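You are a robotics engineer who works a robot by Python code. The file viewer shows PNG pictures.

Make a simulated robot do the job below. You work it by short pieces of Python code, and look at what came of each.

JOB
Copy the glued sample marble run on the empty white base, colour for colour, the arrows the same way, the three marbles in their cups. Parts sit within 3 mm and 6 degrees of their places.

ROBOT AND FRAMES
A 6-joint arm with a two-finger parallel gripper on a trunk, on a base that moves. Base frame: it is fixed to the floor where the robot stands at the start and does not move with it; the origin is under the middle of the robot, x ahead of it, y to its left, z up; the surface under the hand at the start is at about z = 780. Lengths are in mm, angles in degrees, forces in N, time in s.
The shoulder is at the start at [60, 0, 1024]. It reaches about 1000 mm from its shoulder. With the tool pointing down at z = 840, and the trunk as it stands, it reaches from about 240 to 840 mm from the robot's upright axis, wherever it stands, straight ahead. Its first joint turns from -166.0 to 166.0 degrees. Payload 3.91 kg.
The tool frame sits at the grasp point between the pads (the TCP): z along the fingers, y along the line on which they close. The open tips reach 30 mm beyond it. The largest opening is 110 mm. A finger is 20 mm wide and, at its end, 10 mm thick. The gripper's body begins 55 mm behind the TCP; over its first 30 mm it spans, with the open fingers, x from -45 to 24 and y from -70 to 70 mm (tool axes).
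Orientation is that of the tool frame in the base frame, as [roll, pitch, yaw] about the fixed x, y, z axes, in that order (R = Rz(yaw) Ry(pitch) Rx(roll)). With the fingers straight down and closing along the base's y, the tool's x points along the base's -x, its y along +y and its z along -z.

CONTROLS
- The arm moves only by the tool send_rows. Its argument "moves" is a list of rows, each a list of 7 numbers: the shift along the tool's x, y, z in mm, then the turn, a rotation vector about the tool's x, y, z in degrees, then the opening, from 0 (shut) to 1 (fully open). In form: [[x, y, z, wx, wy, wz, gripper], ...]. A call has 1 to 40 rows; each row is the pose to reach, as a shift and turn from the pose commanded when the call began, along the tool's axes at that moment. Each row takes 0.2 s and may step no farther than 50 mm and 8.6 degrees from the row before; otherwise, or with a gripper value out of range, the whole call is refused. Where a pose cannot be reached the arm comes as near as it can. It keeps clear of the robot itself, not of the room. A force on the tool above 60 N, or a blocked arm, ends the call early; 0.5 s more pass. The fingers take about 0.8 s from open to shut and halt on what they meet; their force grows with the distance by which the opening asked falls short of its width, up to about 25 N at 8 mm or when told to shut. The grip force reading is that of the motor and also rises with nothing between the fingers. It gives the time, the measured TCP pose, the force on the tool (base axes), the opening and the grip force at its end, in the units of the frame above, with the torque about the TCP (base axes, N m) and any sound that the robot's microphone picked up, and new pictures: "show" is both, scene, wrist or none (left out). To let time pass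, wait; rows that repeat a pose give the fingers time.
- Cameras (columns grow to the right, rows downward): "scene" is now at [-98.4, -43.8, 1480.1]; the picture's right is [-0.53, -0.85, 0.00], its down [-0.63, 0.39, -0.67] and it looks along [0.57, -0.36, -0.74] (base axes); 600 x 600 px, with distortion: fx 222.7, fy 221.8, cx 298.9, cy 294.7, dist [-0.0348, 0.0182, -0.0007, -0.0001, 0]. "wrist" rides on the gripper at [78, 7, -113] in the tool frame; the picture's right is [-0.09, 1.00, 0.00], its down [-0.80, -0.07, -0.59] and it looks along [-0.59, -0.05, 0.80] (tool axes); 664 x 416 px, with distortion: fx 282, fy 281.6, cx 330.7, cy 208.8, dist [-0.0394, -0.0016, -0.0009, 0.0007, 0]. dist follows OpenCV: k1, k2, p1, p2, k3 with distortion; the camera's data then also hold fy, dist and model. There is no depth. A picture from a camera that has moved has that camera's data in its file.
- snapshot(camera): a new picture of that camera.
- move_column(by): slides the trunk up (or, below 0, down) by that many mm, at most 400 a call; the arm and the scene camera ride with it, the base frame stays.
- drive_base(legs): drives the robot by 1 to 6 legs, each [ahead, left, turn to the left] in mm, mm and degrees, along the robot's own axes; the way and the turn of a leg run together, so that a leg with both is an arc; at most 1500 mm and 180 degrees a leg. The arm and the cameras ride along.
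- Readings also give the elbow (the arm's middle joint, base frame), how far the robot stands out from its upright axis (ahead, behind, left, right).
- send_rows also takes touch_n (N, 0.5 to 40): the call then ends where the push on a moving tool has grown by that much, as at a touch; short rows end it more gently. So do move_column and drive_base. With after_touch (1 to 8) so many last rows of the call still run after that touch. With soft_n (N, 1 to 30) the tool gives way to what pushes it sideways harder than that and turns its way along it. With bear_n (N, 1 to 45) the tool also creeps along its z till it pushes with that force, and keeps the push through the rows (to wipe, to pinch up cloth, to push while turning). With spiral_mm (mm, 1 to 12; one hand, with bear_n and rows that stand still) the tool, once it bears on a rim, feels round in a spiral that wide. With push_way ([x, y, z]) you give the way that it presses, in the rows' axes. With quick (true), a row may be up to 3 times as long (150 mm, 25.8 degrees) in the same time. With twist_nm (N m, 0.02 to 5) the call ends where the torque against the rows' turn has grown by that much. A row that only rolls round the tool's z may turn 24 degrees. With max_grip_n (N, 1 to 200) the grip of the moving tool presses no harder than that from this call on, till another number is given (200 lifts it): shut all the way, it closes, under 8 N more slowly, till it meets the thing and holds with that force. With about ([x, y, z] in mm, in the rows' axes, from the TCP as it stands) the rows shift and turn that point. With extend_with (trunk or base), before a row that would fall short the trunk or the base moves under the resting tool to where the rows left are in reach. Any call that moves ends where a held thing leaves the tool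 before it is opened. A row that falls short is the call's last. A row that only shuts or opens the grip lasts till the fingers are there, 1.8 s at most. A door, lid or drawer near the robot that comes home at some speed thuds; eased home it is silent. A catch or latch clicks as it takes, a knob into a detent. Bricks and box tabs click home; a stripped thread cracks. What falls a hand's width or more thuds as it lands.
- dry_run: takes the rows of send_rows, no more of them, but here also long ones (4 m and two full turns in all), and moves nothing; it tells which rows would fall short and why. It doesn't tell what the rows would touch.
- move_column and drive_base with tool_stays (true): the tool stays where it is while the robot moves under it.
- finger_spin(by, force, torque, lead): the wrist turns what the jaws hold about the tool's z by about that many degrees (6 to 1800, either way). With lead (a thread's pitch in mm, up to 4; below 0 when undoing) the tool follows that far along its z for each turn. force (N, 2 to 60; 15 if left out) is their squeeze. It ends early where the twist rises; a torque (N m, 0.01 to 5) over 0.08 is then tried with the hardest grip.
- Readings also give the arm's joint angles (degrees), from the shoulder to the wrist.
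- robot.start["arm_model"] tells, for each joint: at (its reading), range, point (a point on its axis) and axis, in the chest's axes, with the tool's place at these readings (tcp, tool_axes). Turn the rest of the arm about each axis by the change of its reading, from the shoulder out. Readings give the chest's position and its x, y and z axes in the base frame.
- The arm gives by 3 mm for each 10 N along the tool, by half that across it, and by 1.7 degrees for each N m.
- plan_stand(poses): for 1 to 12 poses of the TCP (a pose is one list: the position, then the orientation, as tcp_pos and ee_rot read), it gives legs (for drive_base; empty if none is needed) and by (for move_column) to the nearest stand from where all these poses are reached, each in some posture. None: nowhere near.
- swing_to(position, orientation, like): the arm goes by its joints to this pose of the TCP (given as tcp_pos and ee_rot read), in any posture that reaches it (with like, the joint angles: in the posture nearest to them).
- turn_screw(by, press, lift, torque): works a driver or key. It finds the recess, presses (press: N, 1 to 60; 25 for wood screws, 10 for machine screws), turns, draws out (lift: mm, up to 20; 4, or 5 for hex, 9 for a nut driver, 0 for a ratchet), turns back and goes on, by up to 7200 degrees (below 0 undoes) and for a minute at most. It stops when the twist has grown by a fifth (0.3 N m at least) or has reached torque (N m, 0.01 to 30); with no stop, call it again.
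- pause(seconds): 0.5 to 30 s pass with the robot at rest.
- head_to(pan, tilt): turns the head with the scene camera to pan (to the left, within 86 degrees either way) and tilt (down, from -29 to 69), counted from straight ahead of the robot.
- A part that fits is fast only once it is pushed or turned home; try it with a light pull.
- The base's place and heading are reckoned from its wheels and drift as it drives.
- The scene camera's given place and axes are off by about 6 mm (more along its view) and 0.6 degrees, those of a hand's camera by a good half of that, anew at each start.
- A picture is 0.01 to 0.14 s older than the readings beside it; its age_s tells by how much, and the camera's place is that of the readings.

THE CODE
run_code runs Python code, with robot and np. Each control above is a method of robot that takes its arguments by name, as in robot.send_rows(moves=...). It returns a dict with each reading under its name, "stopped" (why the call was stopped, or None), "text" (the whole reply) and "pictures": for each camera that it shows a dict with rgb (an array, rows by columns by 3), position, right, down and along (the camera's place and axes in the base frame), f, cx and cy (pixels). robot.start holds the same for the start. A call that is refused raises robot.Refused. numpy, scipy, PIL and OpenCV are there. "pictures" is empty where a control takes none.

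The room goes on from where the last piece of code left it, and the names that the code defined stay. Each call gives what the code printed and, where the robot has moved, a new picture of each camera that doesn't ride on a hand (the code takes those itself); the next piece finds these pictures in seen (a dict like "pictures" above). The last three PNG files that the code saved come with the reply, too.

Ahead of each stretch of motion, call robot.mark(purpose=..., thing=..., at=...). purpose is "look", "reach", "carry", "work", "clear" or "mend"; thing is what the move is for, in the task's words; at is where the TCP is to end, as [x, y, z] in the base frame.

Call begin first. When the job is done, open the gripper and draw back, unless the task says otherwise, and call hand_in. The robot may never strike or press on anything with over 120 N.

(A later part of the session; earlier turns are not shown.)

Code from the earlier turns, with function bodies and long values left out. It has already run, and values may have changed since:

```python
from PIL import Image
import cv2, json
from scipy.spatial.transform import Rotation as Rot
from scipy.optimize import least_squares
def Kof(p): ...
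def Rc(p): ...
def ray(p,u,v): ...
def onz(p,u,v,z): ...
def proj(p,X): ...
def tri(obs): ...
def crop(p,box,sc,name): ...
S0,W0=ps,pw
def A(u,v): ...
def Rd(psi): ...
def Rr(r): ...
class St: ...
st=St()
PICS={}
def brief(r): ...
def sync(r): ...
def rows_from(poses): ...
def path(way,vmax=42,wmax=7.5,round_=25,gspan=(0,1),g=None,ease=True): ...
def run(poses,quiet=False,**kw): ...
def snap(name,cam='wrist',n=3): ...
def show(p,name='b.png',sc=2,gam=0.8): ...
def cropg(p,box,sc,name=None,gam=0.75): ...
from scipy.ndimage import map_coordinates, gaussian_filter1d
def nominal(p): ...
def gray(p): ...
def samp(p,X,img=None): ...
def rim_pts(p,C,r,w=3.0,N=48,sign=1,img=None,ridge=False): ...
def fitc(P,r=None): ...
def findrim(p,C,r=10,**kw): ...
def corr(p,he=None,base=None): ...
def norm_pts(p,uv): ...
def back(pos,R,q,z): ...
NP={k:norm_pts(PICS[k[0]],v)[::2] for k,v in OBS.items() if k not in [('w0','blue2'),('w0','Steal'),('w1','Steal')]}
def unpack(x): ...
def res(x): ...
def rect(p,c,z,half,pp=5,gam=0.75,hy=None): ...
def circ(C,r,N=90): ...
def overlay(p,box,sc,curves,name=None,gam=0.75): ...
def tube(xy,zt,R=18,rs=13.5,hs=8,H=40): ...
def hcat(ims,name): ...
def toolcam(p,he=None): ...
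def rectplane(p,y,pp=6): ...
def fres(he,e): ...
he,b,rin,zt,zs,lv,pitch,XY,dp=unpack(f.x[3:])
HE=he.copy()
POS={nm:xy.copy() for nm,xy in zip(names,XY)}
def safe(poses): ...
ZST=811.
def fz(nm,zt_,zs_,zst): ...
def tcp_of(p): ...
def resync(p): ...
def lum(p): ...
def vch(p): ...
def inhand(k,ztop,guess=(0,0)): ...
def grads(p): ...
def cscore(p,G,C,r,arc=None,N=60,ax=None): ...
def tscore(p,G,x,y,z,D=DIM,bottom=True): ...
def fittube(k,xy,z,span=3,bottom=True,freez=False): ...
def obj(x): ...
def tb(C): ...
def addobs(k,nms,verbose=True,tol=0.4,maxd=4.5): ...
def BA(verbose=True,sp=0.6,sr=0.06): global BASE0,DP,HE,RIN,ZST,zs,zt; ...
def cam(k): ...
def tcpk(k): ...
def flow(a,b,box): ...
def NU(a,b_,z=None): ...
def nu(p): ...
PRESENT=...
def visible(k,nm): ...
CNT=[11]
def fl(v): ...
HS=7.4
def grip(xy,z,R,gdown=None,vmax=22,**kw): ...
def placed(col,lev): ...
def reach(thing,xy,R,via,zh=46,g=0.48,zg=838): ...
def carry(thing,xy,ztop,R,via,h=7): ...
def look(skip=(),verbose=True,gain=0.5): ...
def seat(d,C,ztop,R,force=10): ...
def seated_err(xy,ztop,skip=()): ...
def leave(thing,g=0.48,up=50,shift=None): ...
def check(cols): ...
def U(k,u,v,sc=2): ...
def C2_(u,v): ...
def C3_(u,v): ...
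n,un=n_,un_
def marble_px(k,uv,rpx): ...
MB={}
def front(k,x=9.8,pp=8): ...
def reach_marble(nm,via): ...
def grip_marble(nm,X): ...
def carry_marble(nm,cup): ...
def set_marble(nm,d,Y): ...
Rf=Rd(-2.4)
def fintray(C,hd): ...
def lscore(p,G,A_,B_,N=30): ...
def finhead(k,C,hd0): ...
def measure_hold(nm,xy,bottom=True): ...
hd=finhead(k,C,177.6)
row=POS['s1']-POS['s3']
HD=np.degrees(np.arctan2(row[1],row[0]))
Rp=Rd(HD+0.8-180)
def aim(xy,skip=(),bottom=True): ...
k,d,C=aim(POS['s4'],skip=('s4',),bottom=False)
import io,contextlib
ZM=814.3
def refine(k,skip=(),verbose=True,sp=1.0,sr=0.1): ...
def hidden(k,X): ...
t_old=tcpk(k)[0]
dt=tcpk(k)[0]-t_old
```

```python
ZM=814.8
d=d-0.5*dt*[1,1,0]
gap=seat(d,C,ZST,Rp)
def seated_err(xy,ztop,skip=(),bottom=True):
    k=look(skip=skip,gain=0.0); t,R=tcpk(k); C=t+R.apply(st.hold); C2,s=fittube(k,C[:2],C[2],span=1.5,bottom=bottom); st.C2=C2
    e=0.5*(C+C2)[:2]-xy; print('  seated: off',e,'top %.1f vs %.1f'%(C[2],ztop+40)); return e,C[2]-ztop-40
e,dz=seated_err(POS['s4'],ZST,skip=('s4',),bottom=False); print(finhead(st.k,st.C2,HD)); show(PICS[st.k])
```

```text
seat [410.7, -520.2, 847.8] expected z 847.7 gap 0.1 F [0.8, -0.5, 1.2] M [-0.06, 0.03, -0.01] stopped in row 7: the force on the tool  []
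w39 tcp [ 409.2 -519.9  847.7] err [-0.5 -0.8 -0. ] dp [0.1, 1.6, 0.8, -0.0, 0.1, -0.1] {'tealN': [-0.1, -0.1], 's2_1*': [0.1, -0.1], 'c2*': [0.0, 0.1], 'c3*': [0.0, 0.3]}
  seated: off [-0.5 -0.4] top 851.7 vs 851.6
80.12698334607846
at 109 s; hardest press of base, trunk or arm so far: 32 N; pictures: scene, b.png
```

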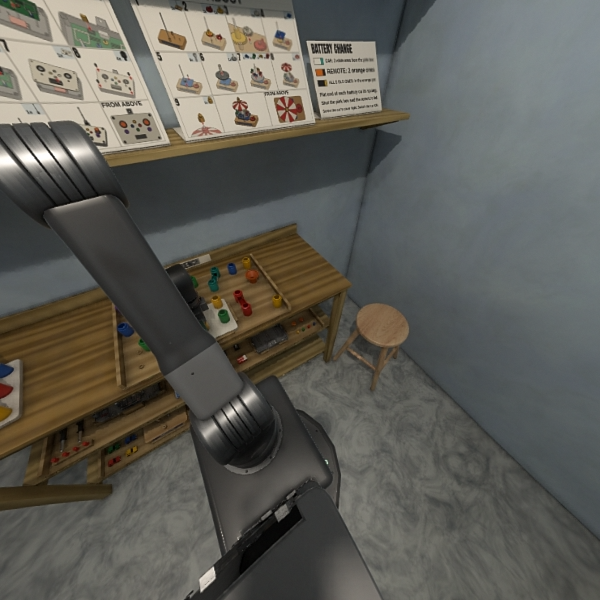

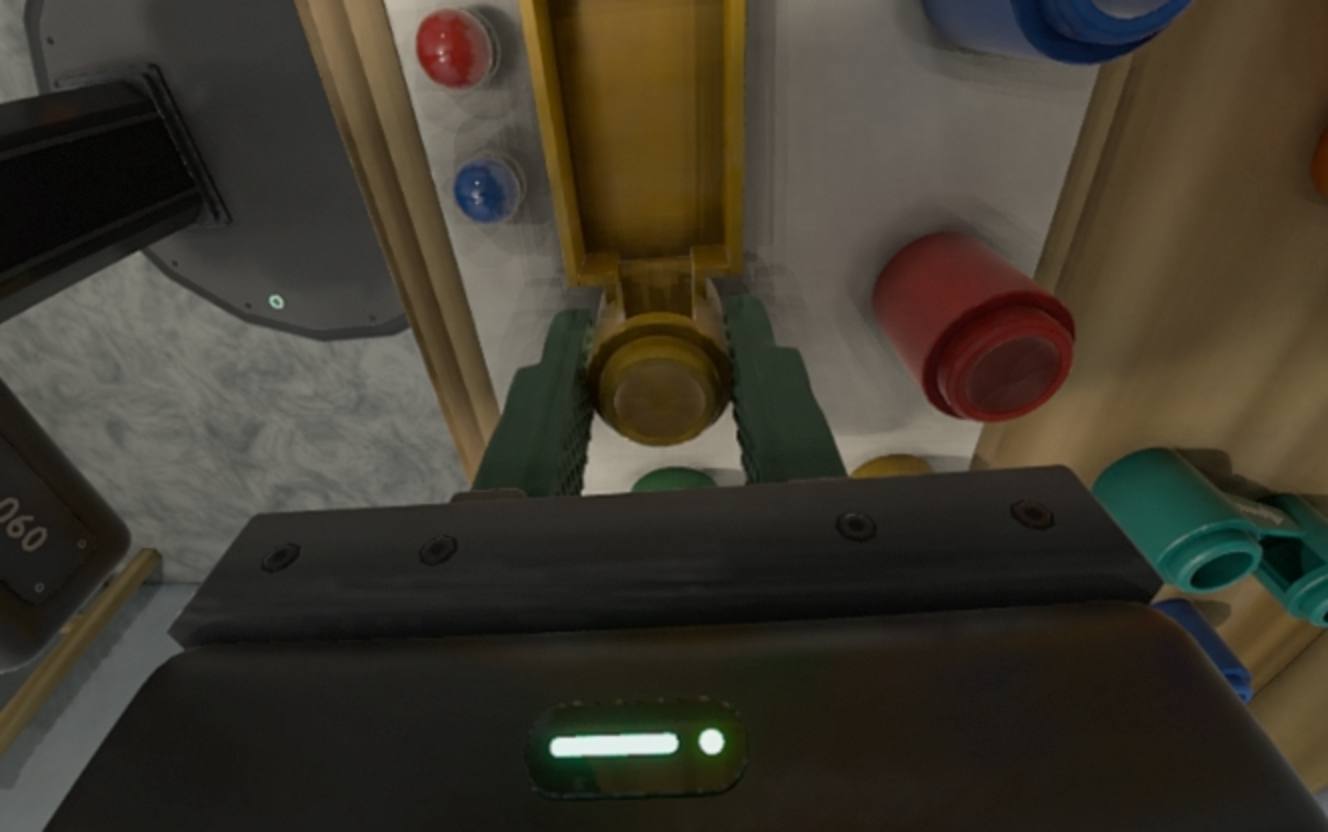

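```python
tc=toolcam(W0)
for uv in [(85,315),(22,415),(580,290),(600,312),(663,405),(128,257),(532,233)]:
    d_=ray(tc,*uv); print(uv,[(tc['position']+d_*(x-tc['position'][0])/d_[0]) for x in(24,28)])
leave('yellow finish piece',up=52); placed('s4',1); k=check(['s4_1']); print(finhead(k,np.r_[POS['s4_1'],ZST+40],HD))
R90=Rd(-99.4)
k=reach('yellow tube',POS['yel3'],R90,lambda t:[(t+[0,0,14],R90)])
C,s=fittube(k,POS['yel3'],zt); print(C,s,POS['yel3']); show(PICS[k])
```

```text
(85, 315) [array([ 24. , -53.4, -75.6]), array([ 28. , -48.7, -78.3])]
(22, 415) [array([ 24. , -51.9, -96. ]), array([ 28. , -47.3, -97.1])]
(580, 290) [array([ 24. ,  54.1, -75.6]), array([ 28. ,  50.4, -78.3])]
(600, 312) [array([ 24. ,  54.5, -80.8]), array([ 28. ,  50.8, -83.1])]
(663, 405) [array([ 24. ,  53.1, -97.4]), array([ 28. ,  49.4, -98.4])]
(128, 257) [array([ 24. , -53.5, -57.5]), array([ 28. , -48.8, -61.6])]
(532, 233) [array([ 24. ,  54. , -57.7]), array([ 28. ,  50.3, -61.9])]
leave [411.4, -516.4, 902.1] 53.2 None
w40 tcp [ 409.1 -517.5  901.4] err [-0.6  1.6  1.7] dp [-0.6, 1.5, 0.6, -0.0, 0.0, -0.1] {'tealF': [0.0, -0.0], 'tealN': [-0.1, -0.2], 's2_1*': [0.0, 0.1], 'c2*': [0.4, 0.2], 'c3*': [-0.1, 0.1]}
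  placed s4_1 off stud [-0.2 -0.2] score 3.96
80.12698334607846
reach [332.6, -795.9, 886.0] [179.9, 0.1, 80.4] 53.2 None
w41 tcp [ 331.3 -796.3  887.3] err [-2. -1.  1.] dp [-1.2, 0.8, 0.4, -0.0, -0.0, -0.0] {'yel3': [0.1, 0.0]}
[ 333.5 -795.3  840.2] 5.795585997657049 [ 333.3 -795.3]
at 113 s; hardest press of base, trunk or arm so far: 32 N; pictures: scene, b.png
```

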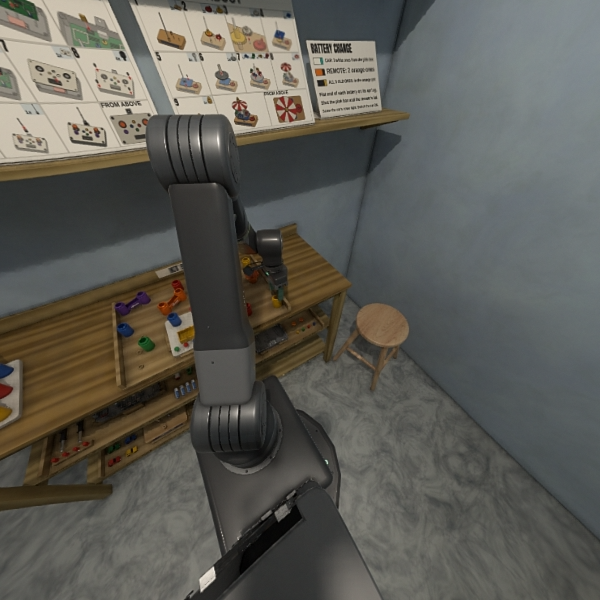

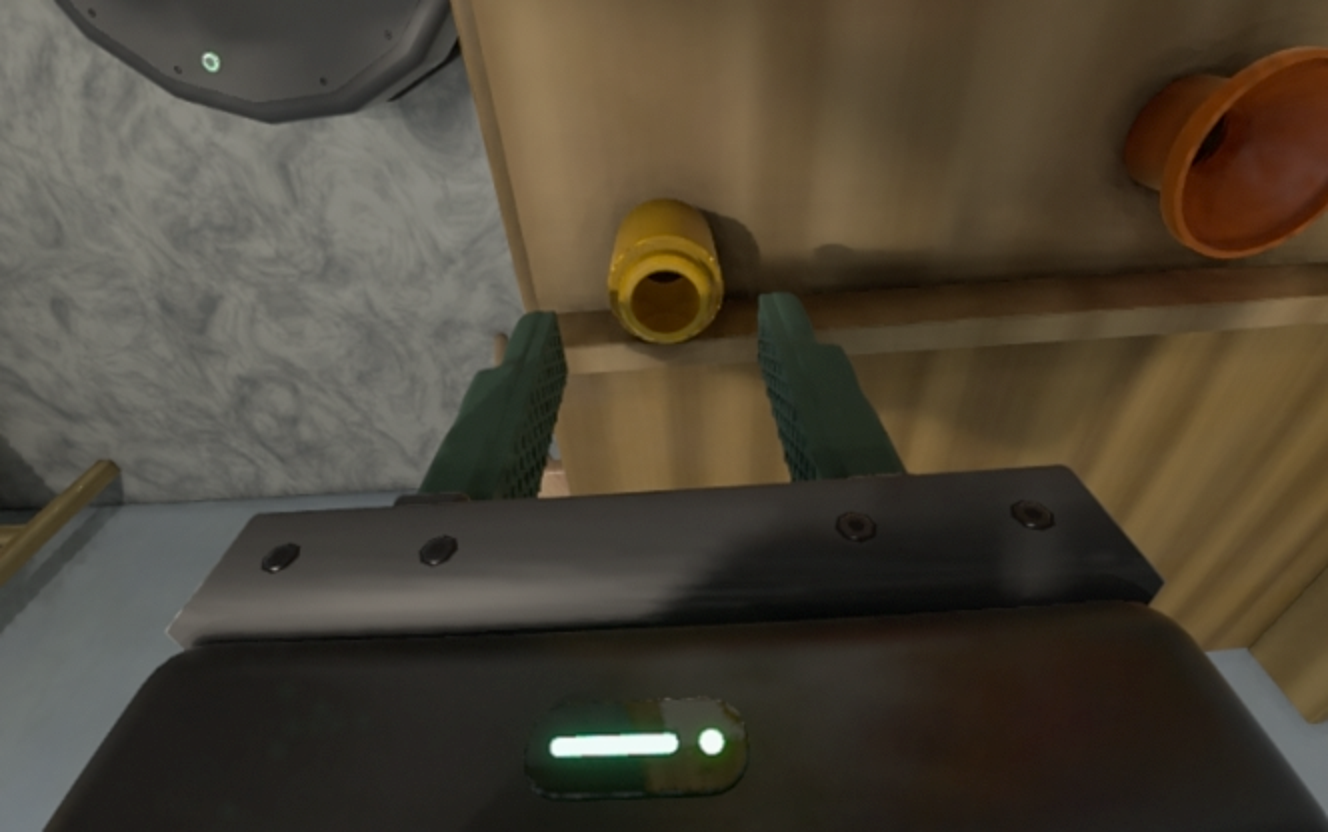

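```python
def look(skip=(),verbose=True,gain=0.5):
    CNT[0]+=1; k='w%d'%CNT[0]; snap(k,n=2); PICS[k]['open']=st.r['opening']; use=refine(k,skip=skip,verbose=False); st.k=k
    t=tcpk(k)[0]; e=t-st.p; gn=gain if use else min(gain,0.2)
    st.p=st.p+e*[gn,gn,0.5 if use else 0.3]
    if verbose: print(k,'tcp',t,'err',e,'dp',np.round(DP[k],1).tolist(),use)
    return k
def target(col,lev):   # lev = number of parts already on the post
    return 0.55*POS[col]+0.45*POS['%s_%d'%(col,lev)]
def stack(thing,col,lev,R,via):
    xy=target(col,lev); ztop=ZST+40*lev; below='%s_%d'%(col,lev)
    carry(thing,xy,ztop,R,via)
    k,d,C=aim(xy,skip=(below,)); print('corr',d); st.aim=(k,d,C); assert np.linalg.norm(d)<4
    gap=seat(d,C,ztop,R)
    e,dz=seated_err(POS[col],ztop,skip=(below,)); return gap,e,dz
grip(C,837.5,R90,gdown=0.45)
k,C=measure_hold('yel3',C)
gap,e,dz=stack('yellow tube','s1',1,R90,lambda t:[(st.p+[0,0,82],R90),(t+[0,0,24],R90)]); show(PICS[st.k])
```

```text
grip [335.7, -794.5, 836.7] open 36.2 F [-0.1, -0.3, 0.5] None
w42 tcp [ 335.6 -795.2  837.5] err [ 2.1  0.1 -0. ] dp [0.0, 0.0, 0.0, 0.0, 0.0, 0.0] {}
hold [ 0.2  0.1 -2.8] score 4.25
carry [505.2, -451.4, 903.6] open 36.1 None
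w43 tcp [ 502.8 -451.6  902.6] err [ 1.   2.2 -0.8] dp [-0.6, -0.0, -0.1, -0.0, 0.2, 0.1] {'orA': [0.2, -0.2], 'orB': [0.2, -0.1], 'red1': [-0.2, 0.4], 'c1*': [-0.7, 0.2], 'c2*': [0.3, 0.0], 'c3*': [-0.4, 0.1]}
held top [ 503.  -451.5  905.3] fit [ 503.  -451.6  905.3] target [ 502.  -453.7] rot [179.8   0.2  80.5]
corr [-0.5 -1.   0. ]
seat [504.1, -454.7, 888.7] expected z 888.8 gap -0.1 F [-1.1, -0.1, 2.7] M [-0.02, 0.04, -0.03] stopped in row 7: the force on the tool  []
w44 tcp [ 502.4 -455.1  888.7] err [ 0.5 -1.3 -0.1] dp [-1.3, 0.8, 1.3, -0.1, 0.1, 0.2] {'orA': [0.2, -0.2], 'orB': [0.1, -0.1], 'red1': [-0.2, 0.3], 'c1*': [-0.4, 0.1], 'c2*': [0.0, 0.1], 'c3*': [-0.2, 0.1]}
  seated: off [ 0.4 -1. ] top 891.4 vs 891.6
at 122 s; hardest press of base, trunk or arm so far: 32 N; pictures: scene, b.png
```

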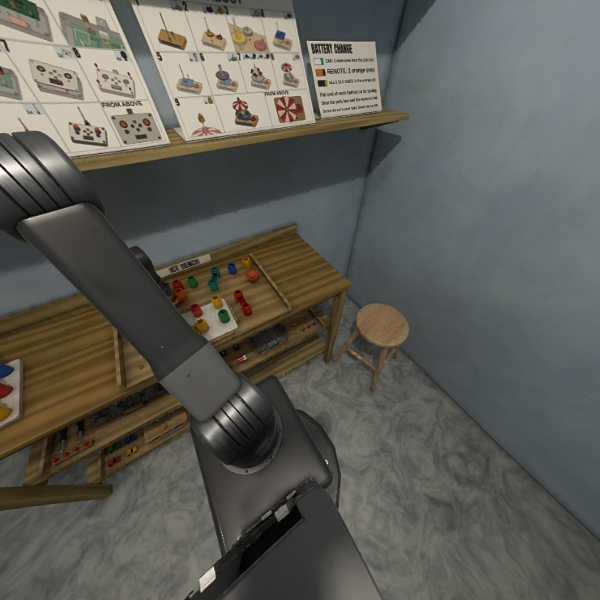

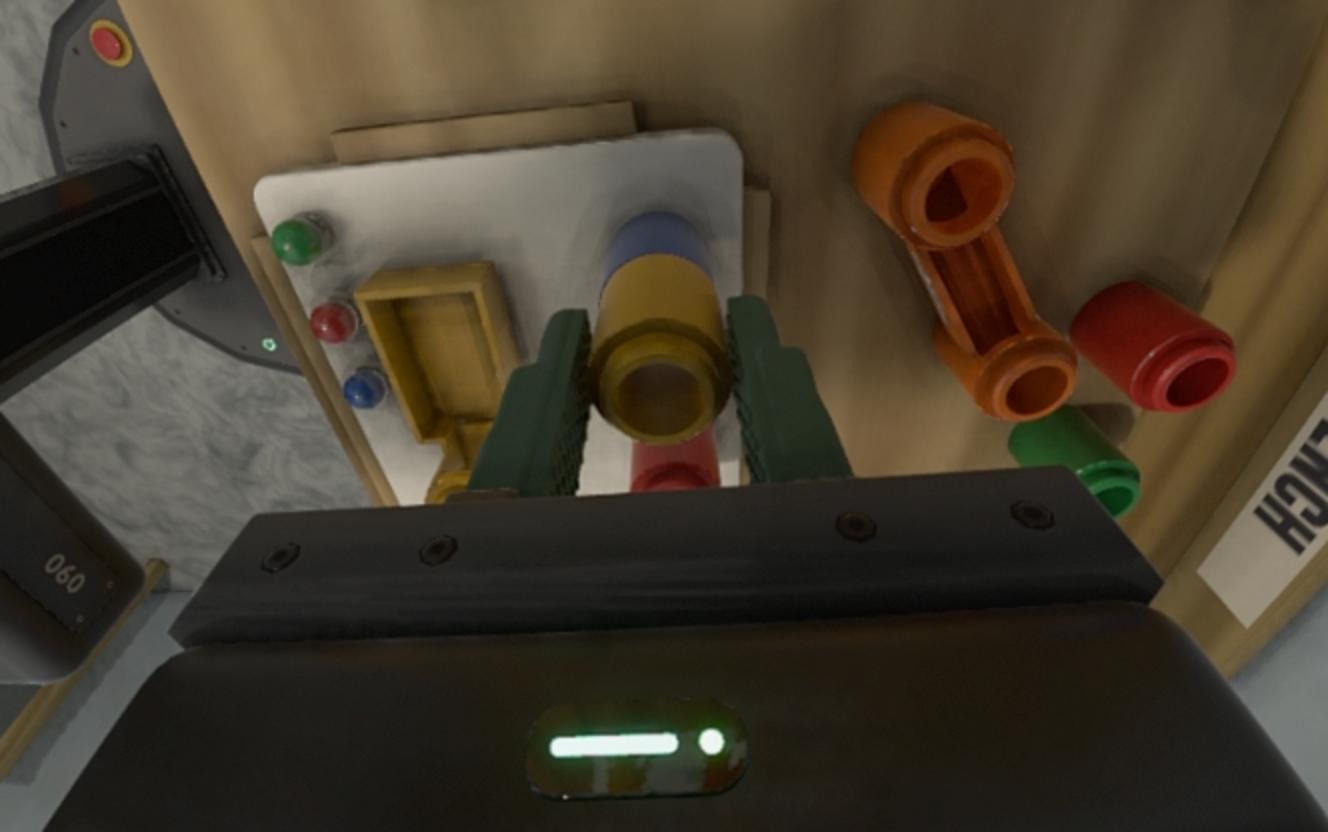

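```python
POS['yel1']=onz(S0,*A(862,230),840)[:2]; POS['funnel']=NU(630,-700)
kk='w28'; C,s=fittube(kk,onz(cam(kk),48,310,zt)[:2],zt); print('yel1',C,nu(C),s); POS['yel1']=C[:2]; PRESENT.add('yel1')
RAMPS={'or':('orB','orA'),'pur':('purB','purA'),'red':('redN','redF'),'teal':('tealN','tealF')}
BRIDGES=[]   # (postA,postB,top z)
FUNNEL_IN_TRAY=True
def obstacles(skip=()):
    O=[]
    for a in PRESENT:
        if a in skip or len(a)==2: continue
        O.append((a,POS[a],POS[a],18,fz(a,zt,zs,ZST)))
    for k_,(a,b_) in RAMPS.items():
        if a in PRESENT and a not in skip: O.append((k_,POS[a],POS[b_],13,zt-10))
    for a,b_,z in BRIDGES: O.append((a+b_,POS[a],POS[b_],13,z))
    if FUNNEL_IN_TRAY and 'funnel' not in skip: O.append(('funnel',POS['funnel'],POS['funnel'],36,850))
    O.append(('fintray',POS['s4'],POS['s4']+75*un[:2],26,825)); O.append(('marbles',MB['c1'][:2],MB['c3'][:2],8,823))
    O.append(('railL',NU(405,-171),NU(790,-171),6,821)); O.append(('railR',NU(405,-762),NU(790,-762),6,821))
    return O
def boxpts(x,y,z,st_=9):
    g=[np.linspace(a,b_,max(2,int(abs(b_-a)/st_)+1)) for a,b_ in(x,y,z)]; return np.stack(np.meshgrid(*g),-1).reshape(-1,3)
BODY=np.r_[boxpts((-45,24),(-56,56),(-100,-55),12),boxpts((24,100),(-35,45),(-135,-95),15),boxpts((-62,62),(-62,62),(-230,-110),20)]
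def clearance(poses,held=None,skip=(),verbose=True,width=35):
    O=obstacles(skip); best={}
    P=[(st.p,st.R,st.g)]+list(poses); dense=[]
    for (p,R,g),(p2,R2,g2) in zip(P[:-1],P[1:]):
        for a in(1/3,2/3,1): dense.append((p+(p2-p)*a,R2,g2))
    for p,R,g in dense:
        w=max(g*110,width if held is not None else 0)/2
        pts=np.r_[BODY,boxpts((-10,10),(w,w+10),(0,30)),boxpts((-10,10),(-w-10,-w),(0,30)),boxpts((-10,10),(w,w+15),(-55,0)),boxpts((-10,10),(-w-15,-w),(-55,0))]
        if held is not None: pts=np.r_[pts,held]
        X=p+R.apply(pts)
        for nm,a,b_,r_,z in O:
            ab=b_-a; t=np.clip((X[:,:2]-a)@ab/max(ab@ab,1e-9),0,1); dr=np.linalg.norm(X[:,:2]-a-t[:,None]*ab,axis=1)-r_; dz=X[:,2]-z
            dd=np.where((dr>0)&(dz>0),np.hypot(dr,dz),np.maximum(dr,dz)).min(); best[nm]=min(best.get(nm,1e9),dd)
    out=sorted(best.items(),key=lambda x:x[1])[:4]
    if verbose: print('  clear:',[(a,round(float(b_),1)) for a,b_ in out])
    return out[0][1]
def tubepts(h,r=17.7): 
    t=np.arange(12)*np.pi/6; return np.r_[np.c_[h[0]+r*np.cos(t),h[1]+r*np.sin(t),np.full(12,h[2]+47.5)],[[h[0],h[1],h[2]+47.5]]]
def reach(thing,xy,R,via,zh=46,g=0.48,zg=838,skip=()):
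    tgt=np.r_[xy[:2],zt+zh]; poses=safe(path(via(tgt)+[(tgt,R)],g=g,round_=25))
    assert clearance(poses)>7
    robot.mark(purpose='reach',thing=thing,at=fl(np.r_[xy[:2],zg]))
    r=run(poses,quiet=True); print('reach',r['tcp_pos'],r['ee_rot'],r['opening'],r['stopped']); assert not r['stopped']
    return look()
def carry(thing,xy,ztop,R,via,h=7,held=None,width=35,minc=5):
    tgt=np.r_[xy,ztop+h+47.5]-R.apply(st.hold)
    way=via(tgt)+[(tgt,R)]; poses=safe(path(way,vmax=40,round_=25))
    assert clearance(poses,held=tubepts(st.hold) if held is None else held,width=width)>minc
    robot.mark(purpose='carry',thing=thing,at=fl(tgt-[0,0,h+HS]))
    r=run(poses,quiet=True); print('carry',r['tcp_pos'],'open',r['opening'],r['stopped']); assert not r['stopped']
leave('yellow tube',up=50); placed('s1',2); k=check(['s1_2'])
k=reach('blue tube',POS['blue1'],R90,lambda t:[(np.r_[NU(590,-300),938],R90),(t+[0,0,14],R90)])
C,s=fittube(k,POS['blue1'],zt); print(C,s,POS['blue1']); show(PICS[k])
```

```text
yel1 [ 610.3 -829.1  840.2] [ 737.5 -718.8] 6.234525021790981
leave [505.7, -453.7, 938.5] 53.0 None
w45 tcp [ 503.7 -453.3  937.8] err [ 1.9  0.5 -0.9] dp [-0.9, 0.0, 1.1, -0.0, 0.1, 0.1] {'green2': [-0.0, 0.1], 'orA': [0.3, -0.3], 'orB': [0.2, -0.1], 'red1': [-0.2, 0.5], 's2_1*': [-0.3, -0.4], 'c1*': [-0.2, 0.2], 'c2*': [-0.1, 0.1], 'c3*': [-0.6, 0.1]}
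  placed s1_2 off stud [ 0.5 -0.9] score 4.20
  clear: [('s1_2', 17.3), ('blue1', 18.1), ('railL', 38.2), ('green1', 56.8)]
reach [586.6, -302.0, 886.0] [-180.0, 0.2, 80.5] 53.0 None
w46 tcp [ 585.  -303.6  887.1] err [-1.2 -2.2  0.9] dp [-1.0, 1.4, 0.7, -0.0, -0.0, 0.0] {'blue1': [0.1, -0.0], 'green1': [-0.1, -0.0], 'purA': [0.0, 0.1]}
[ 586.2 -301.5  840.2] 4.896648810274085 [ 586.2 -301.4]
at 125 s; hardest press of base, trunk or arm so far: 32 N; pictures: scene, b.png
```

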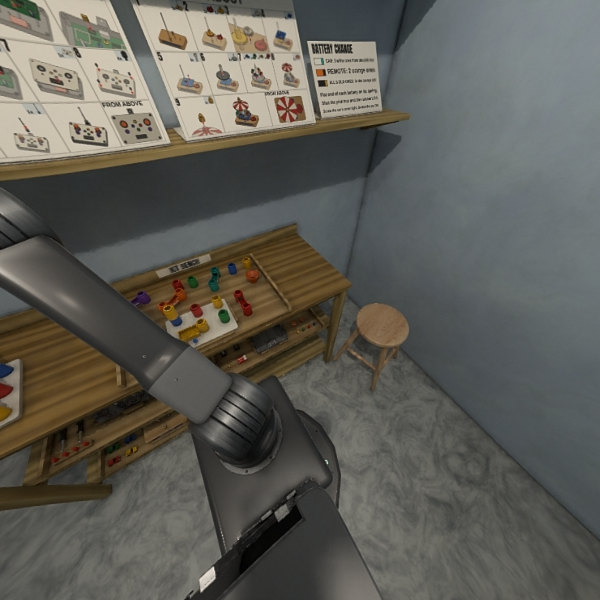

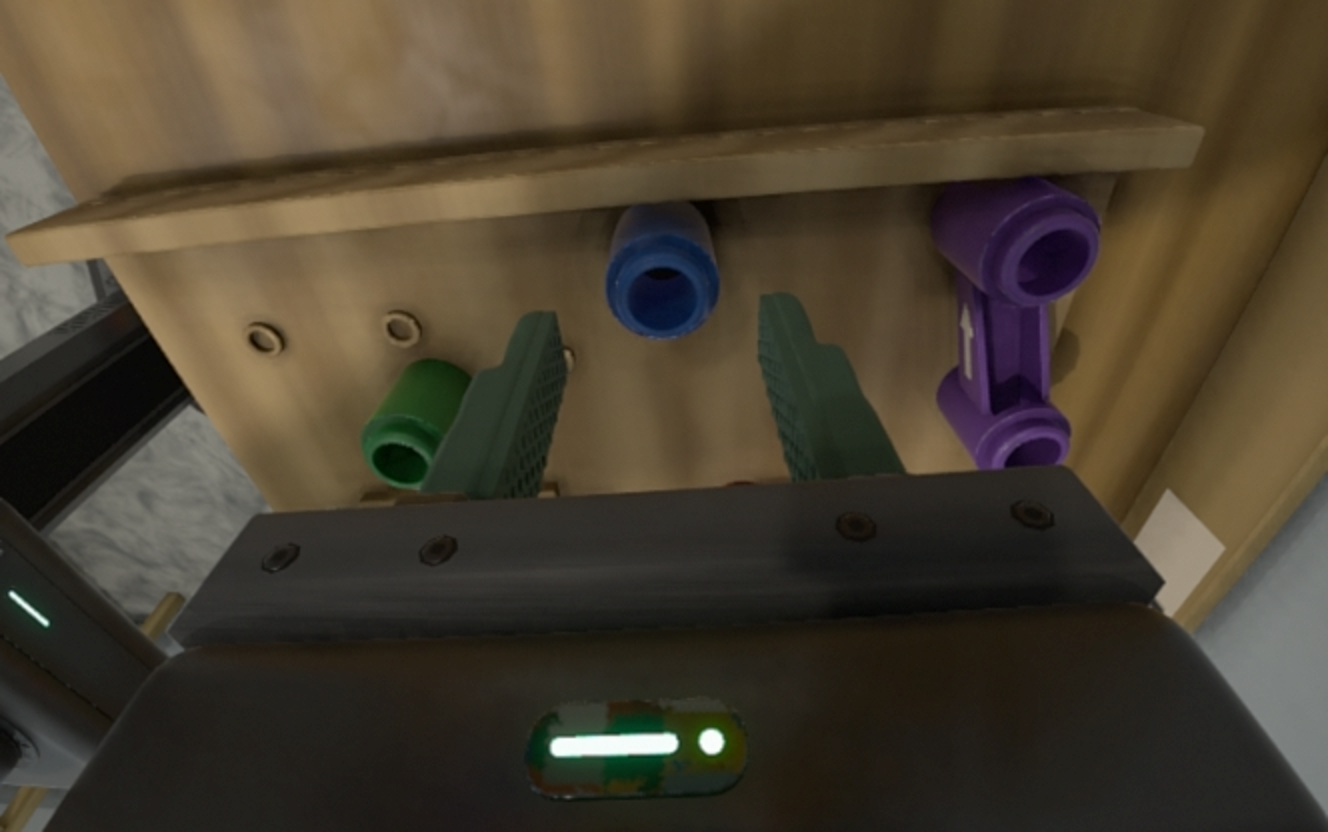

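```python
grip(C,837.5,R90,gdown=0.45)
k,C=measure_hold('blue1',C)
gap,e,dz=stack('blue tube','s3',1,R90,lambda t:[(st.p+[0,0,60],R90),(NU(605,-320,955),R90),(NU(585,-420,955),R90),(t+[0,0,26],R90)]); show(PICS[st.k])
```

```text
grip [589.7, -301.2, 839.4] open 34.9 F [-0.3, 0.5, -0.4] None
w47 tcp [ 586.2 -301.   840.2] err [0.  0.5 2.7] dp [-1.0, 1.0, 0.5, -0.0, -0.0, 0.0] {'purA': [0.0, 0.0]}
hold [-0.3 -0.  -0.1] score 3.95
  clear: [('s3_1', 7.0), ('railL', 7.3), ('s1_2', 15.5), ('s2_1', 41.4)]
carry [478.9, -611.6, 904.0] open 34.9 None
w48 tcp [ 476.7 -613.3  903.8] err [ 1.2 -2.2 -2.2] dp [-0.5, 1.3, 1.0, 0.0, -0.0, 0.0] {'green2': [-0.0, 0.1], 's4_1': [0.1, -0.0], 's5_1': [-0.2, 0.1], 'tealF': [0.1, 0.1], 'tealN': [0.1, -0.2]}
held top [ 476.7 -613.6  903.9] fit [ 476.7 -613.5  903.9] target [ 475.5 -611.4] rot [-179.9    0.    80.4]
corr [-0.6  1.   0. ]
seat [477.4, -607.7, 890.9] expected z 891.5 gap -0.6 F [0.5, 0.6, 0.4] M [-0.01, -0.02, 0.0] stopped in row 6: the force on the tool  []
w49 tcp [ 475.6 -609.5  891.6] err [0.  1.7 0.4] dp [-0.4, 0.2, -0.5, 0.0, 0.0, -0.1] {'s4_1': [0.1, -0.0], 's5_1': [-0.2, 0.2], 'tealF': [0.1, 0.1], 'tealN': [-0.0, -0.2]}
  seated: off [0.7 1.9] top 891.7 vs 891.6
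at 133 s; hardest press of base, trunk or arm so far: 32 N; pictures: scene, b.png
```

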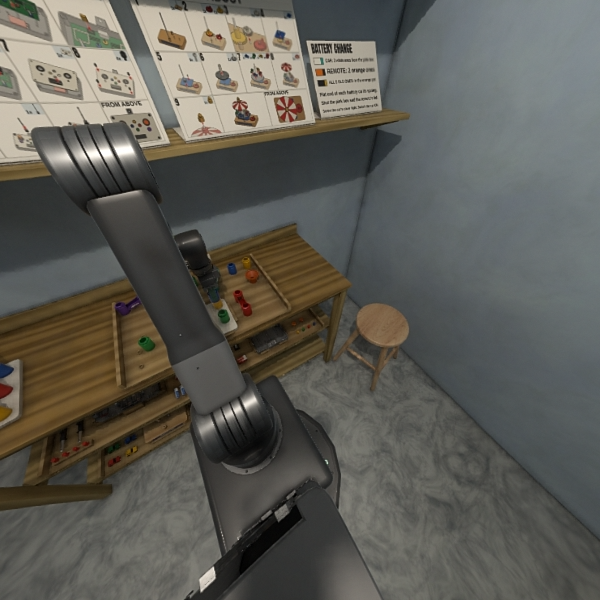

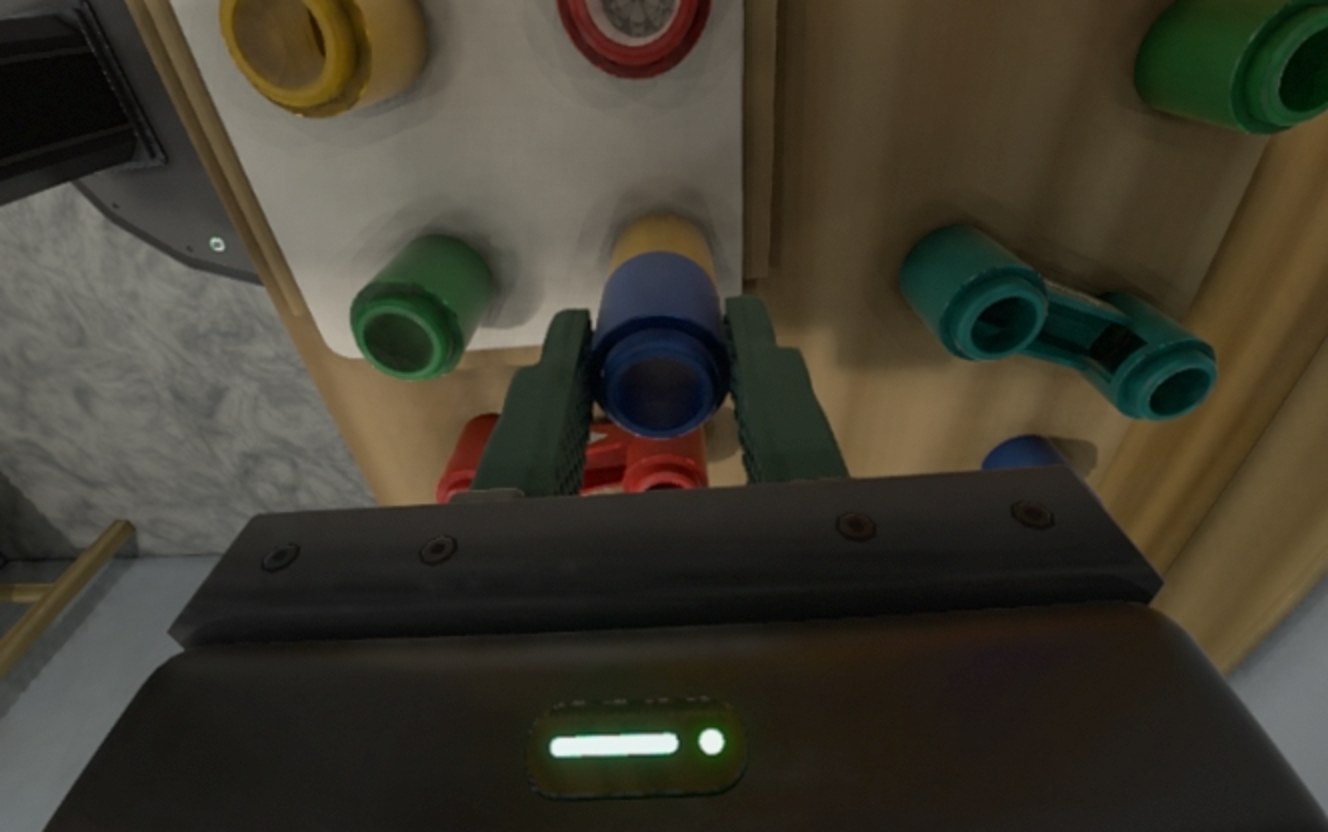

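```python
def centre(thing,e,xy,ztop,skip,gain=0.75,bottom=True):
    p=st.p-np.r_[gain*e,0]; robot.mark(purpose='work',thing=thing,at=fl(p))
    r=run([(p,st.R,0.0)],quiet=True); print('centre F',r['wrist_force'])
    return seated_err(xy,ztop,skip=skip,bottom=bottom)
e,dz=centre('blue tube',e,POS['s3'],ZST+40,('s3_1',))
```

```text
centre F [0.4, -0.4, 2.6]
w50 tcp [ 474.6 -610.1  891.7] err [-0.4  2.5  0.2] dp [-0.2, 1.0, 0.2, -0.0, 0.0, -0.0] {'s4_1': [0.1, -0.0], 's5_1': [-0.2, 0.2], 'tealF': [0.1, 0.2], 'tealN': [0.0, -0.2]}
  seated: off [-0.3  1.3] top 891.7 vs 891.6
at 133 s; hardest press of base, trunk or arm so far: 32 N; pictures: scene
```

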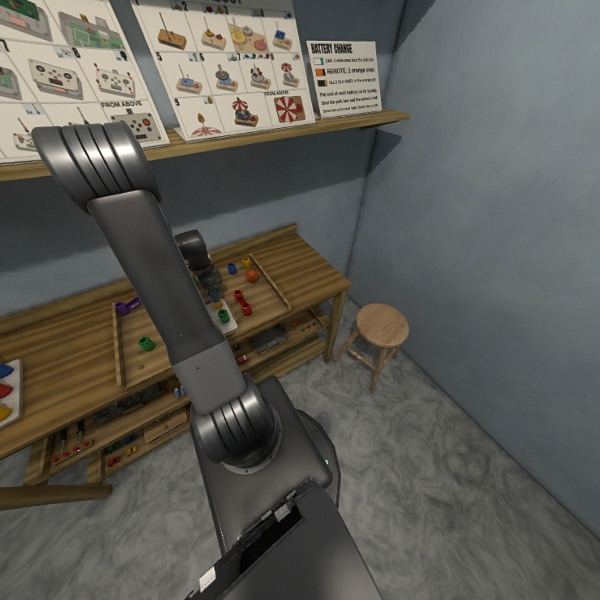

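```python
leave('blue tube',up=52); placed('s3',2); k=check(['s3_2'])
k=reach('green tube',POS['green1'],R90,lambda t:[(NU(535,-310,941),R90),(t+[0,0,25],R90)])
C,s=fittube(k,POS['green1'],zt); print(C,s,POS['green1']); assert np.linalg.norm(C[:2]-POS['green1'])<2.5
grip(C,837,R90,gdown=0.45)
k,C=measure_hold('green1',C)
gap,e,dz=stack('green tube','s2',1,R90,lambda t:[(st.p+[0,0,70],R90),(NU(535,-315,955),R90),(np.r_[t[:2],955],R90)]); show(PICS[st.k])
```

```text
leave [477.0, -612.5, 943.1] 52.8 None
w51 tcp [ 476.  -612.6  942.6] err [ 1.  -0.  -0.9] dp [-0.7, 1.0, 1.1, -0.0, -0.1, 0.1] {'green2': [-0.1, 0.2], 'redF': [0.3, -0.1], 's4_1': [0.1, 0.1], 'tealN': [-0.0, -0.1], 's5_1*': [-0.4, 0.4], 'tealF*': [0.5, -0.3]}
  placed s3_2 off stud [-0.3  0.5] score 4.06
  clear: [('green1', 18.1), ('s1_2', 19.8), ('s3_2', 22.6), ('s2_1', 60.5)]
reach [473.9, -340.7, 887.1] [179.9, 0.2, 80.5] 52.8 None
w52 tcp [ 473.1 -341.4  886.9] err [-1.9 -0.1  0.7] dp [-0.4, 0.1, -0.3, -0.0, 0.0, 0.0] {'green1': [0.0, -0.0], 'red1': [-0.0, -0.0]}
[ 475.  -341.5  840.2] 5.038826816072481 [ 475.  -341.4]
grip [475.3, -340.3, 837.2] open 34.5 F [0.3, 1.1, 2.7] None
w53 tcp [ 474.9 -341.1  837.3] err [-0.   0.4  0.3] dp [-0.5, -0.1, 0.3, -0.0, -0.0, 0.0] {'red1': [0.1, -0.0]}
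hold [ 0.2 -0.2 -2.9] score 4.38
  clear: [('s2_1', 7.0), ('s1_2', 18.1), ('s4_1', 41.2), ('s3_2', 44.3)]
carry [488.8, -534.0, 903.3] open 34.3 None
w54 tcp [ 487.9 -534.   903.1] err [-1.1 -1.3 -0.1] dp [-1.2, 0.7, 0.1, -0.0, 0.0, -0.0] {'orB': [0.2, -0.3], 'red1': [-0.3, 0.2], 's4_1': [-0.0, 0.0], 'green2*': [0.3, -0.0], 'c2*': [0.3, 0.2], 'c3*': [-0.2, 0.2]}
held top [ 487.8 -533.8  906. ] fit [ 488.1 -533.6  906. ] target [ 488.9 -532.4] rot [-179.9    0.2   80.4]
corr [0.4 0.6 0. ]
seat [489.3, -530.8, 888.0] expected z 888.7 gap -0.7 F [1.0, 0.5, -0.9] M [-0.02, 0.01, -0.04] stopped in row 6: the force on the tool  []
w55 tcp [ 488.6 -532.6  888.8] err [-0.2  0.1  0.4] dp [-0.9, 1.3, 0.5, -0.0, -0.0, -0.0] {'orB': [0.0, -0.1], 's4_1': [0.0, 0.0], 'green2*': [0.1, 0.2], 'c2*': [0.2, 0.0], 'c3*': [-0.3, 0.1]}
  seated: off [0.1 0.5] top 891.7 vs 891.6
at 144 s; hardest press of base, trunk or arm so far: 32 N; pictures: scene, b.png
```

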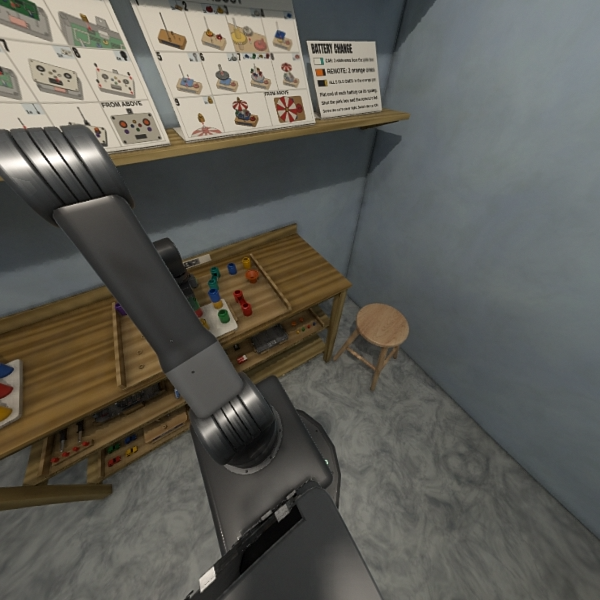

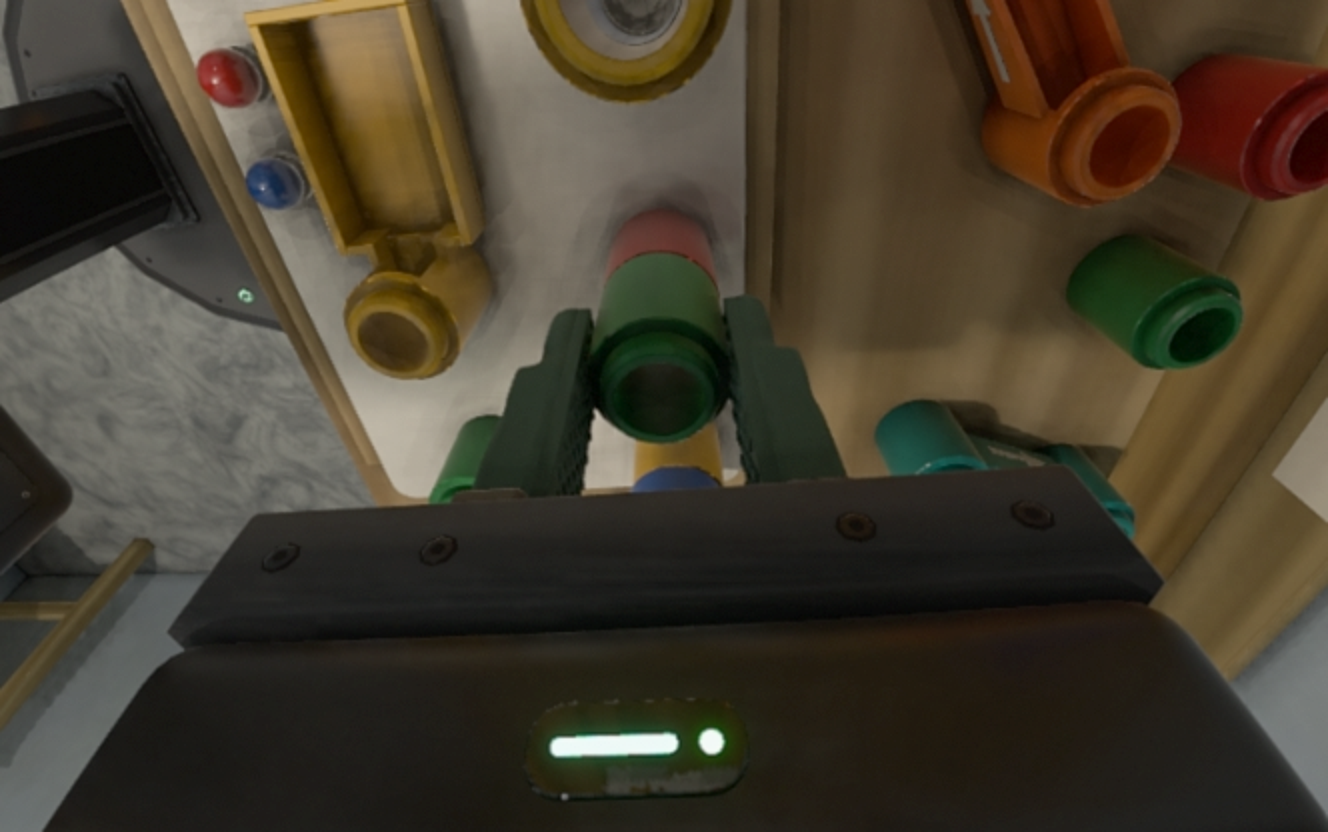

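```python
def rampframe(a,b_):
    A_,B_=POS[a],POS[b_]; ax=(B_-A_)/np.linalg.norm(B_-A_); return 0.5*(A_+B_),np.r_[ax,0],np.array([-ax[1],ax[0],0])
def side(k,ramp,y,pp=6):
    c,ax,ay=rampframe(*RAMPS[ramp]); xs=np.arange(-60,60,1/pp); zs_=np.arange(55,-5,-1/pp)
    Z,Xx=np.meshgrid(zs_,xs,indexing='ij'); X=np.r_[c,zt-47.5]+Xx[...,None]*ax+y*ay+Z[...,None]*np.array([0,0,1.])
    uv=proj(cam(k),X.reshape(-1,3)).reshape(*Z.shape,2).astype(np.float32)
    im=cv2.remap(PICS[k]['rgb'],uv[...,0],uv[...,1],cv2.INTER_CUBIC); im=(255*(im/255.)**.6).astype(np.uint8)
    for z in(0,10,20,30,40): im[int((55-z)*pp),::8]=255
    for x in(-10,10): im[::8,int((x+60)*pp)]=255
    return im
def top(k,ramp,z,pp=6):
    c,ax,ay=rampframe(*RAMPS[ramp]); xs=np.arange(-60,60,1/pp); ys=np.arange(30,-30,-1/pp)
    Y,Xx=np.meshgrid(ys,xs,indexing='ij'); X=np.r_[c,zt-47.5+z]+Xx[...,None]*ax+Y[...,None]*ay
    uv=proj(cam(k),X.reshape(-1,3)).reshape(*Y.shape,2).astype(np.float32)
    im=cv2.remap(PICS[k]['rgb'],uv[...,0],uv[...,1],cv2.INTER_CUBIC); im=(255*(im/255.)**.6).astype(np.uint8)
    for y in(-12,0,12): im[int((30-y)*pp),::8]=255
    return im
Image.fromarray(np.vstack([np.hstack([side('w13','red',12),side('w14','red',12)]),np.hstack([top('w17','red',30),top('w19','red',30)]),np.hstack([side('w40','teal',12),side('w55','teal',12)])])).save('a.png')
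hcat([cropg(PICS['w40'],(500,150,664,300),4.5,gam=.6),cropg(PICS['w51'],(410,90,590,220),4.5,gam=.6)],'b.png')
```

```text
at 144 s; hardest press of base, trunk or arm so far: 32 N; pictures: a.png, b.png
```

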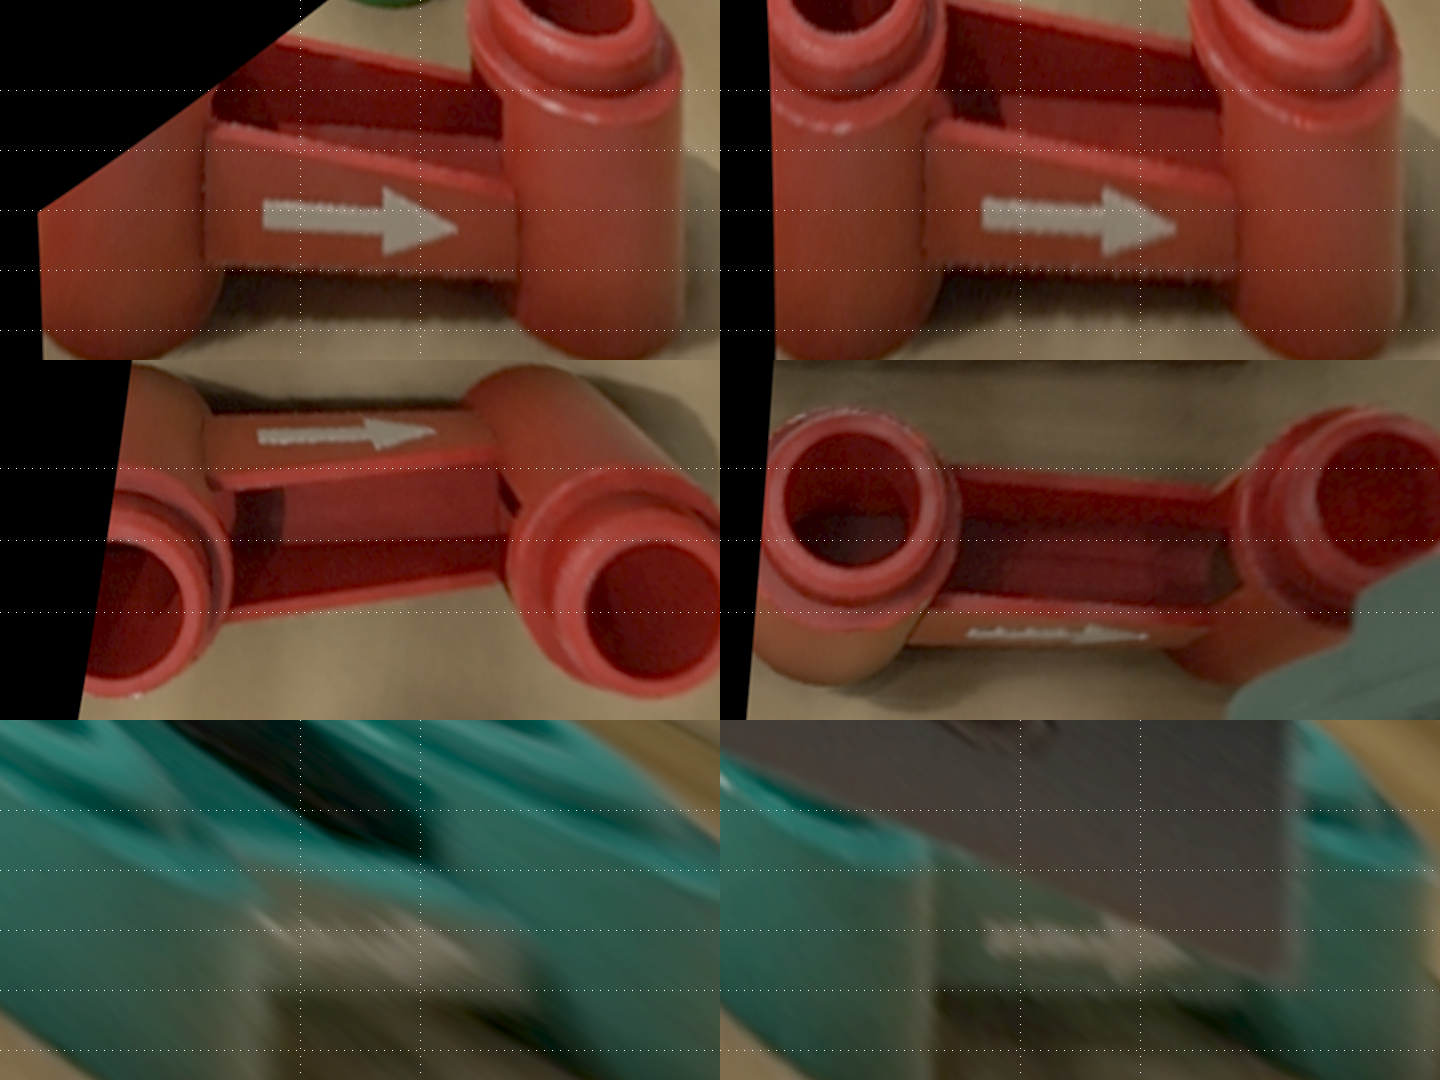

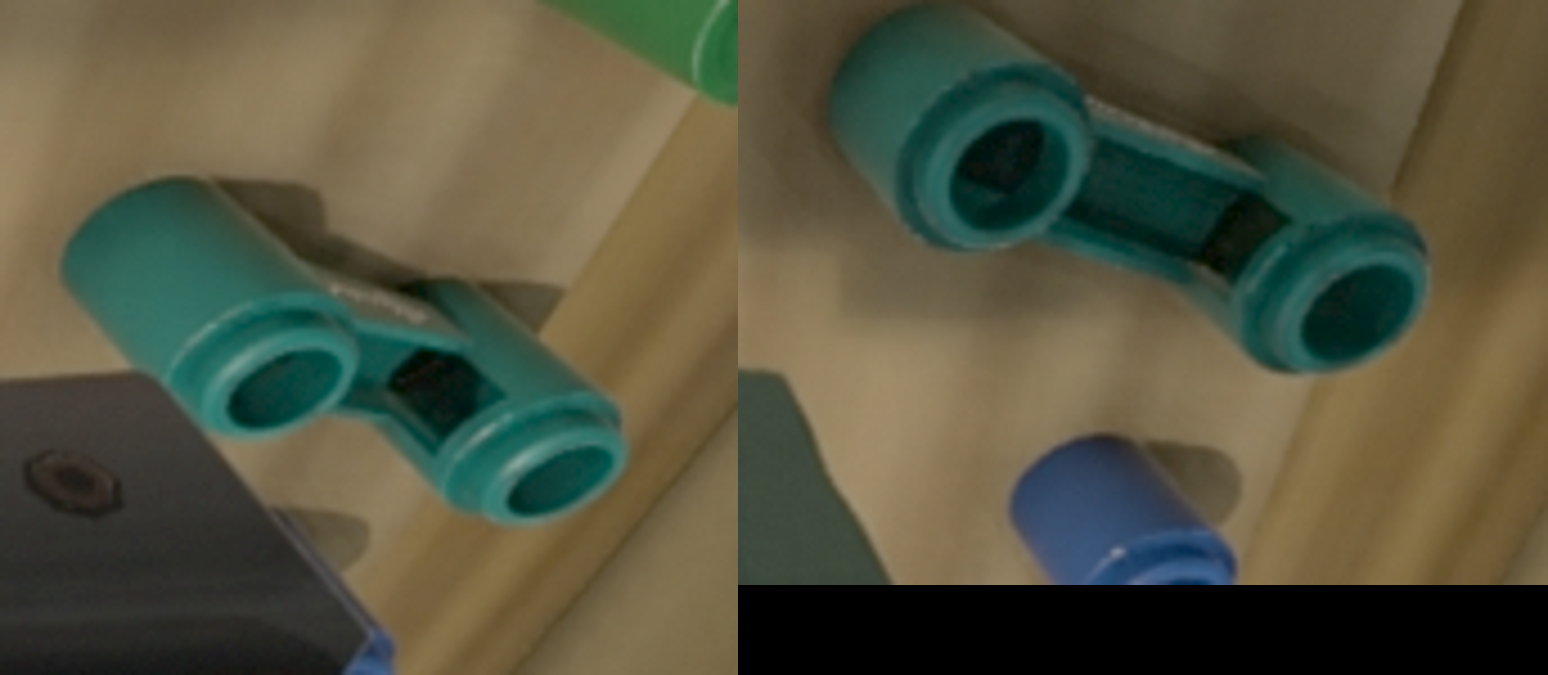

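```python
def head(v): return np.degrees(np.arctan2(v[1],v[0]))
def reach_ramp(thing,near,far,via):
    """near: the end on the camera's side (tool +x)"""
    c=0.5*(POS[near]+POS[far]); R=Rd(head(POS[near]-POS[far])-180)
    k=reach(thing,c,R,lambda t:via(t,R),zh=48,g=0.38,zg=831.5)
    Cn,s1_=fittube(k,POS[near],zt,bottom=False); Cf,s2_=fittube(k,POS[far],zt,bottom=False)
    print('ends',Cn,POS[near],'%.1f'%s1_,Cf,POS[far],'%.1f'%s2_,'len %.1f'%np.linalg.norm(Cn-Cf),'head',head(Cn-Cf),head(POS[near]-POS[far]))
    a=0.5*(Cn[:2]+POS[near]); b_=0.5*(Cf[:2]+POS[far])
    return k,0.5*(a+b_),Rd(head(a-b_)-180)
leave('green tube',up=52); placed('s2',2); k=check(['s2_2'])
k,c,Rg=reach_ramp('orange ramp','orA','orB',lambda t,R:[(np.r_[t[:2],940],R)]); show(PICS[k])
```

```text
leave [490.5, -531.0, 938.4] 52.9 None
w56 tcp [ 488.7 -532.7  940. ] err [-0.1  0.1 -0.5] dp [-1.2, -0.5, 0.3, 0.0, 0.0, 0.0] {'green2': [0.0, 0.2], 'orB': [0.2, -0.4], 'red1': [-0.1, 0.2], 's4_1': [-0.0, 0.0], 'tealN': [-0.0, -0.2], 'c2*': [0.2, 0.0], 'c3*': [-0.2, 0.2]}
  placed s2_2 off stud [ 0.1 -0.3] score 4.05
  clear: [('s2_2', 18.6), ('orA', 25.9), ('orB', 25.9), ('or', 29.1)]
reach [607.8, -480.3, 885.4] [-179.7, 0.0, 111.4] 42.7 None
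w57 tcp [ 606.5 -481.1  885.7] err [ 0.3 -0.1 -2.6] dp [-1.4, -0.4, 0.7, 0.0, 0.1, -0.1] {'orB': [0.2, 0.2], 'purB': [-0.0, 0.0], 's1_2': [0.1, -0.0], 's2_2': [-0.2, -0.0], 's5_1': [0.0, 0.1], 'orA*': [0.1, -0.3]}
ends [ 591.7 -444.1  840.2] [ 591.6 -443.8] 3.8 [ 621.3 -518.2  840.2] [ 621.  -518.2] 4.1 len 79.8 head 111.74058713761858 111.58369486143745
at 148 s; hardest press of base, trunk or arm so far: 32 N; pictures: scene, b.png
```

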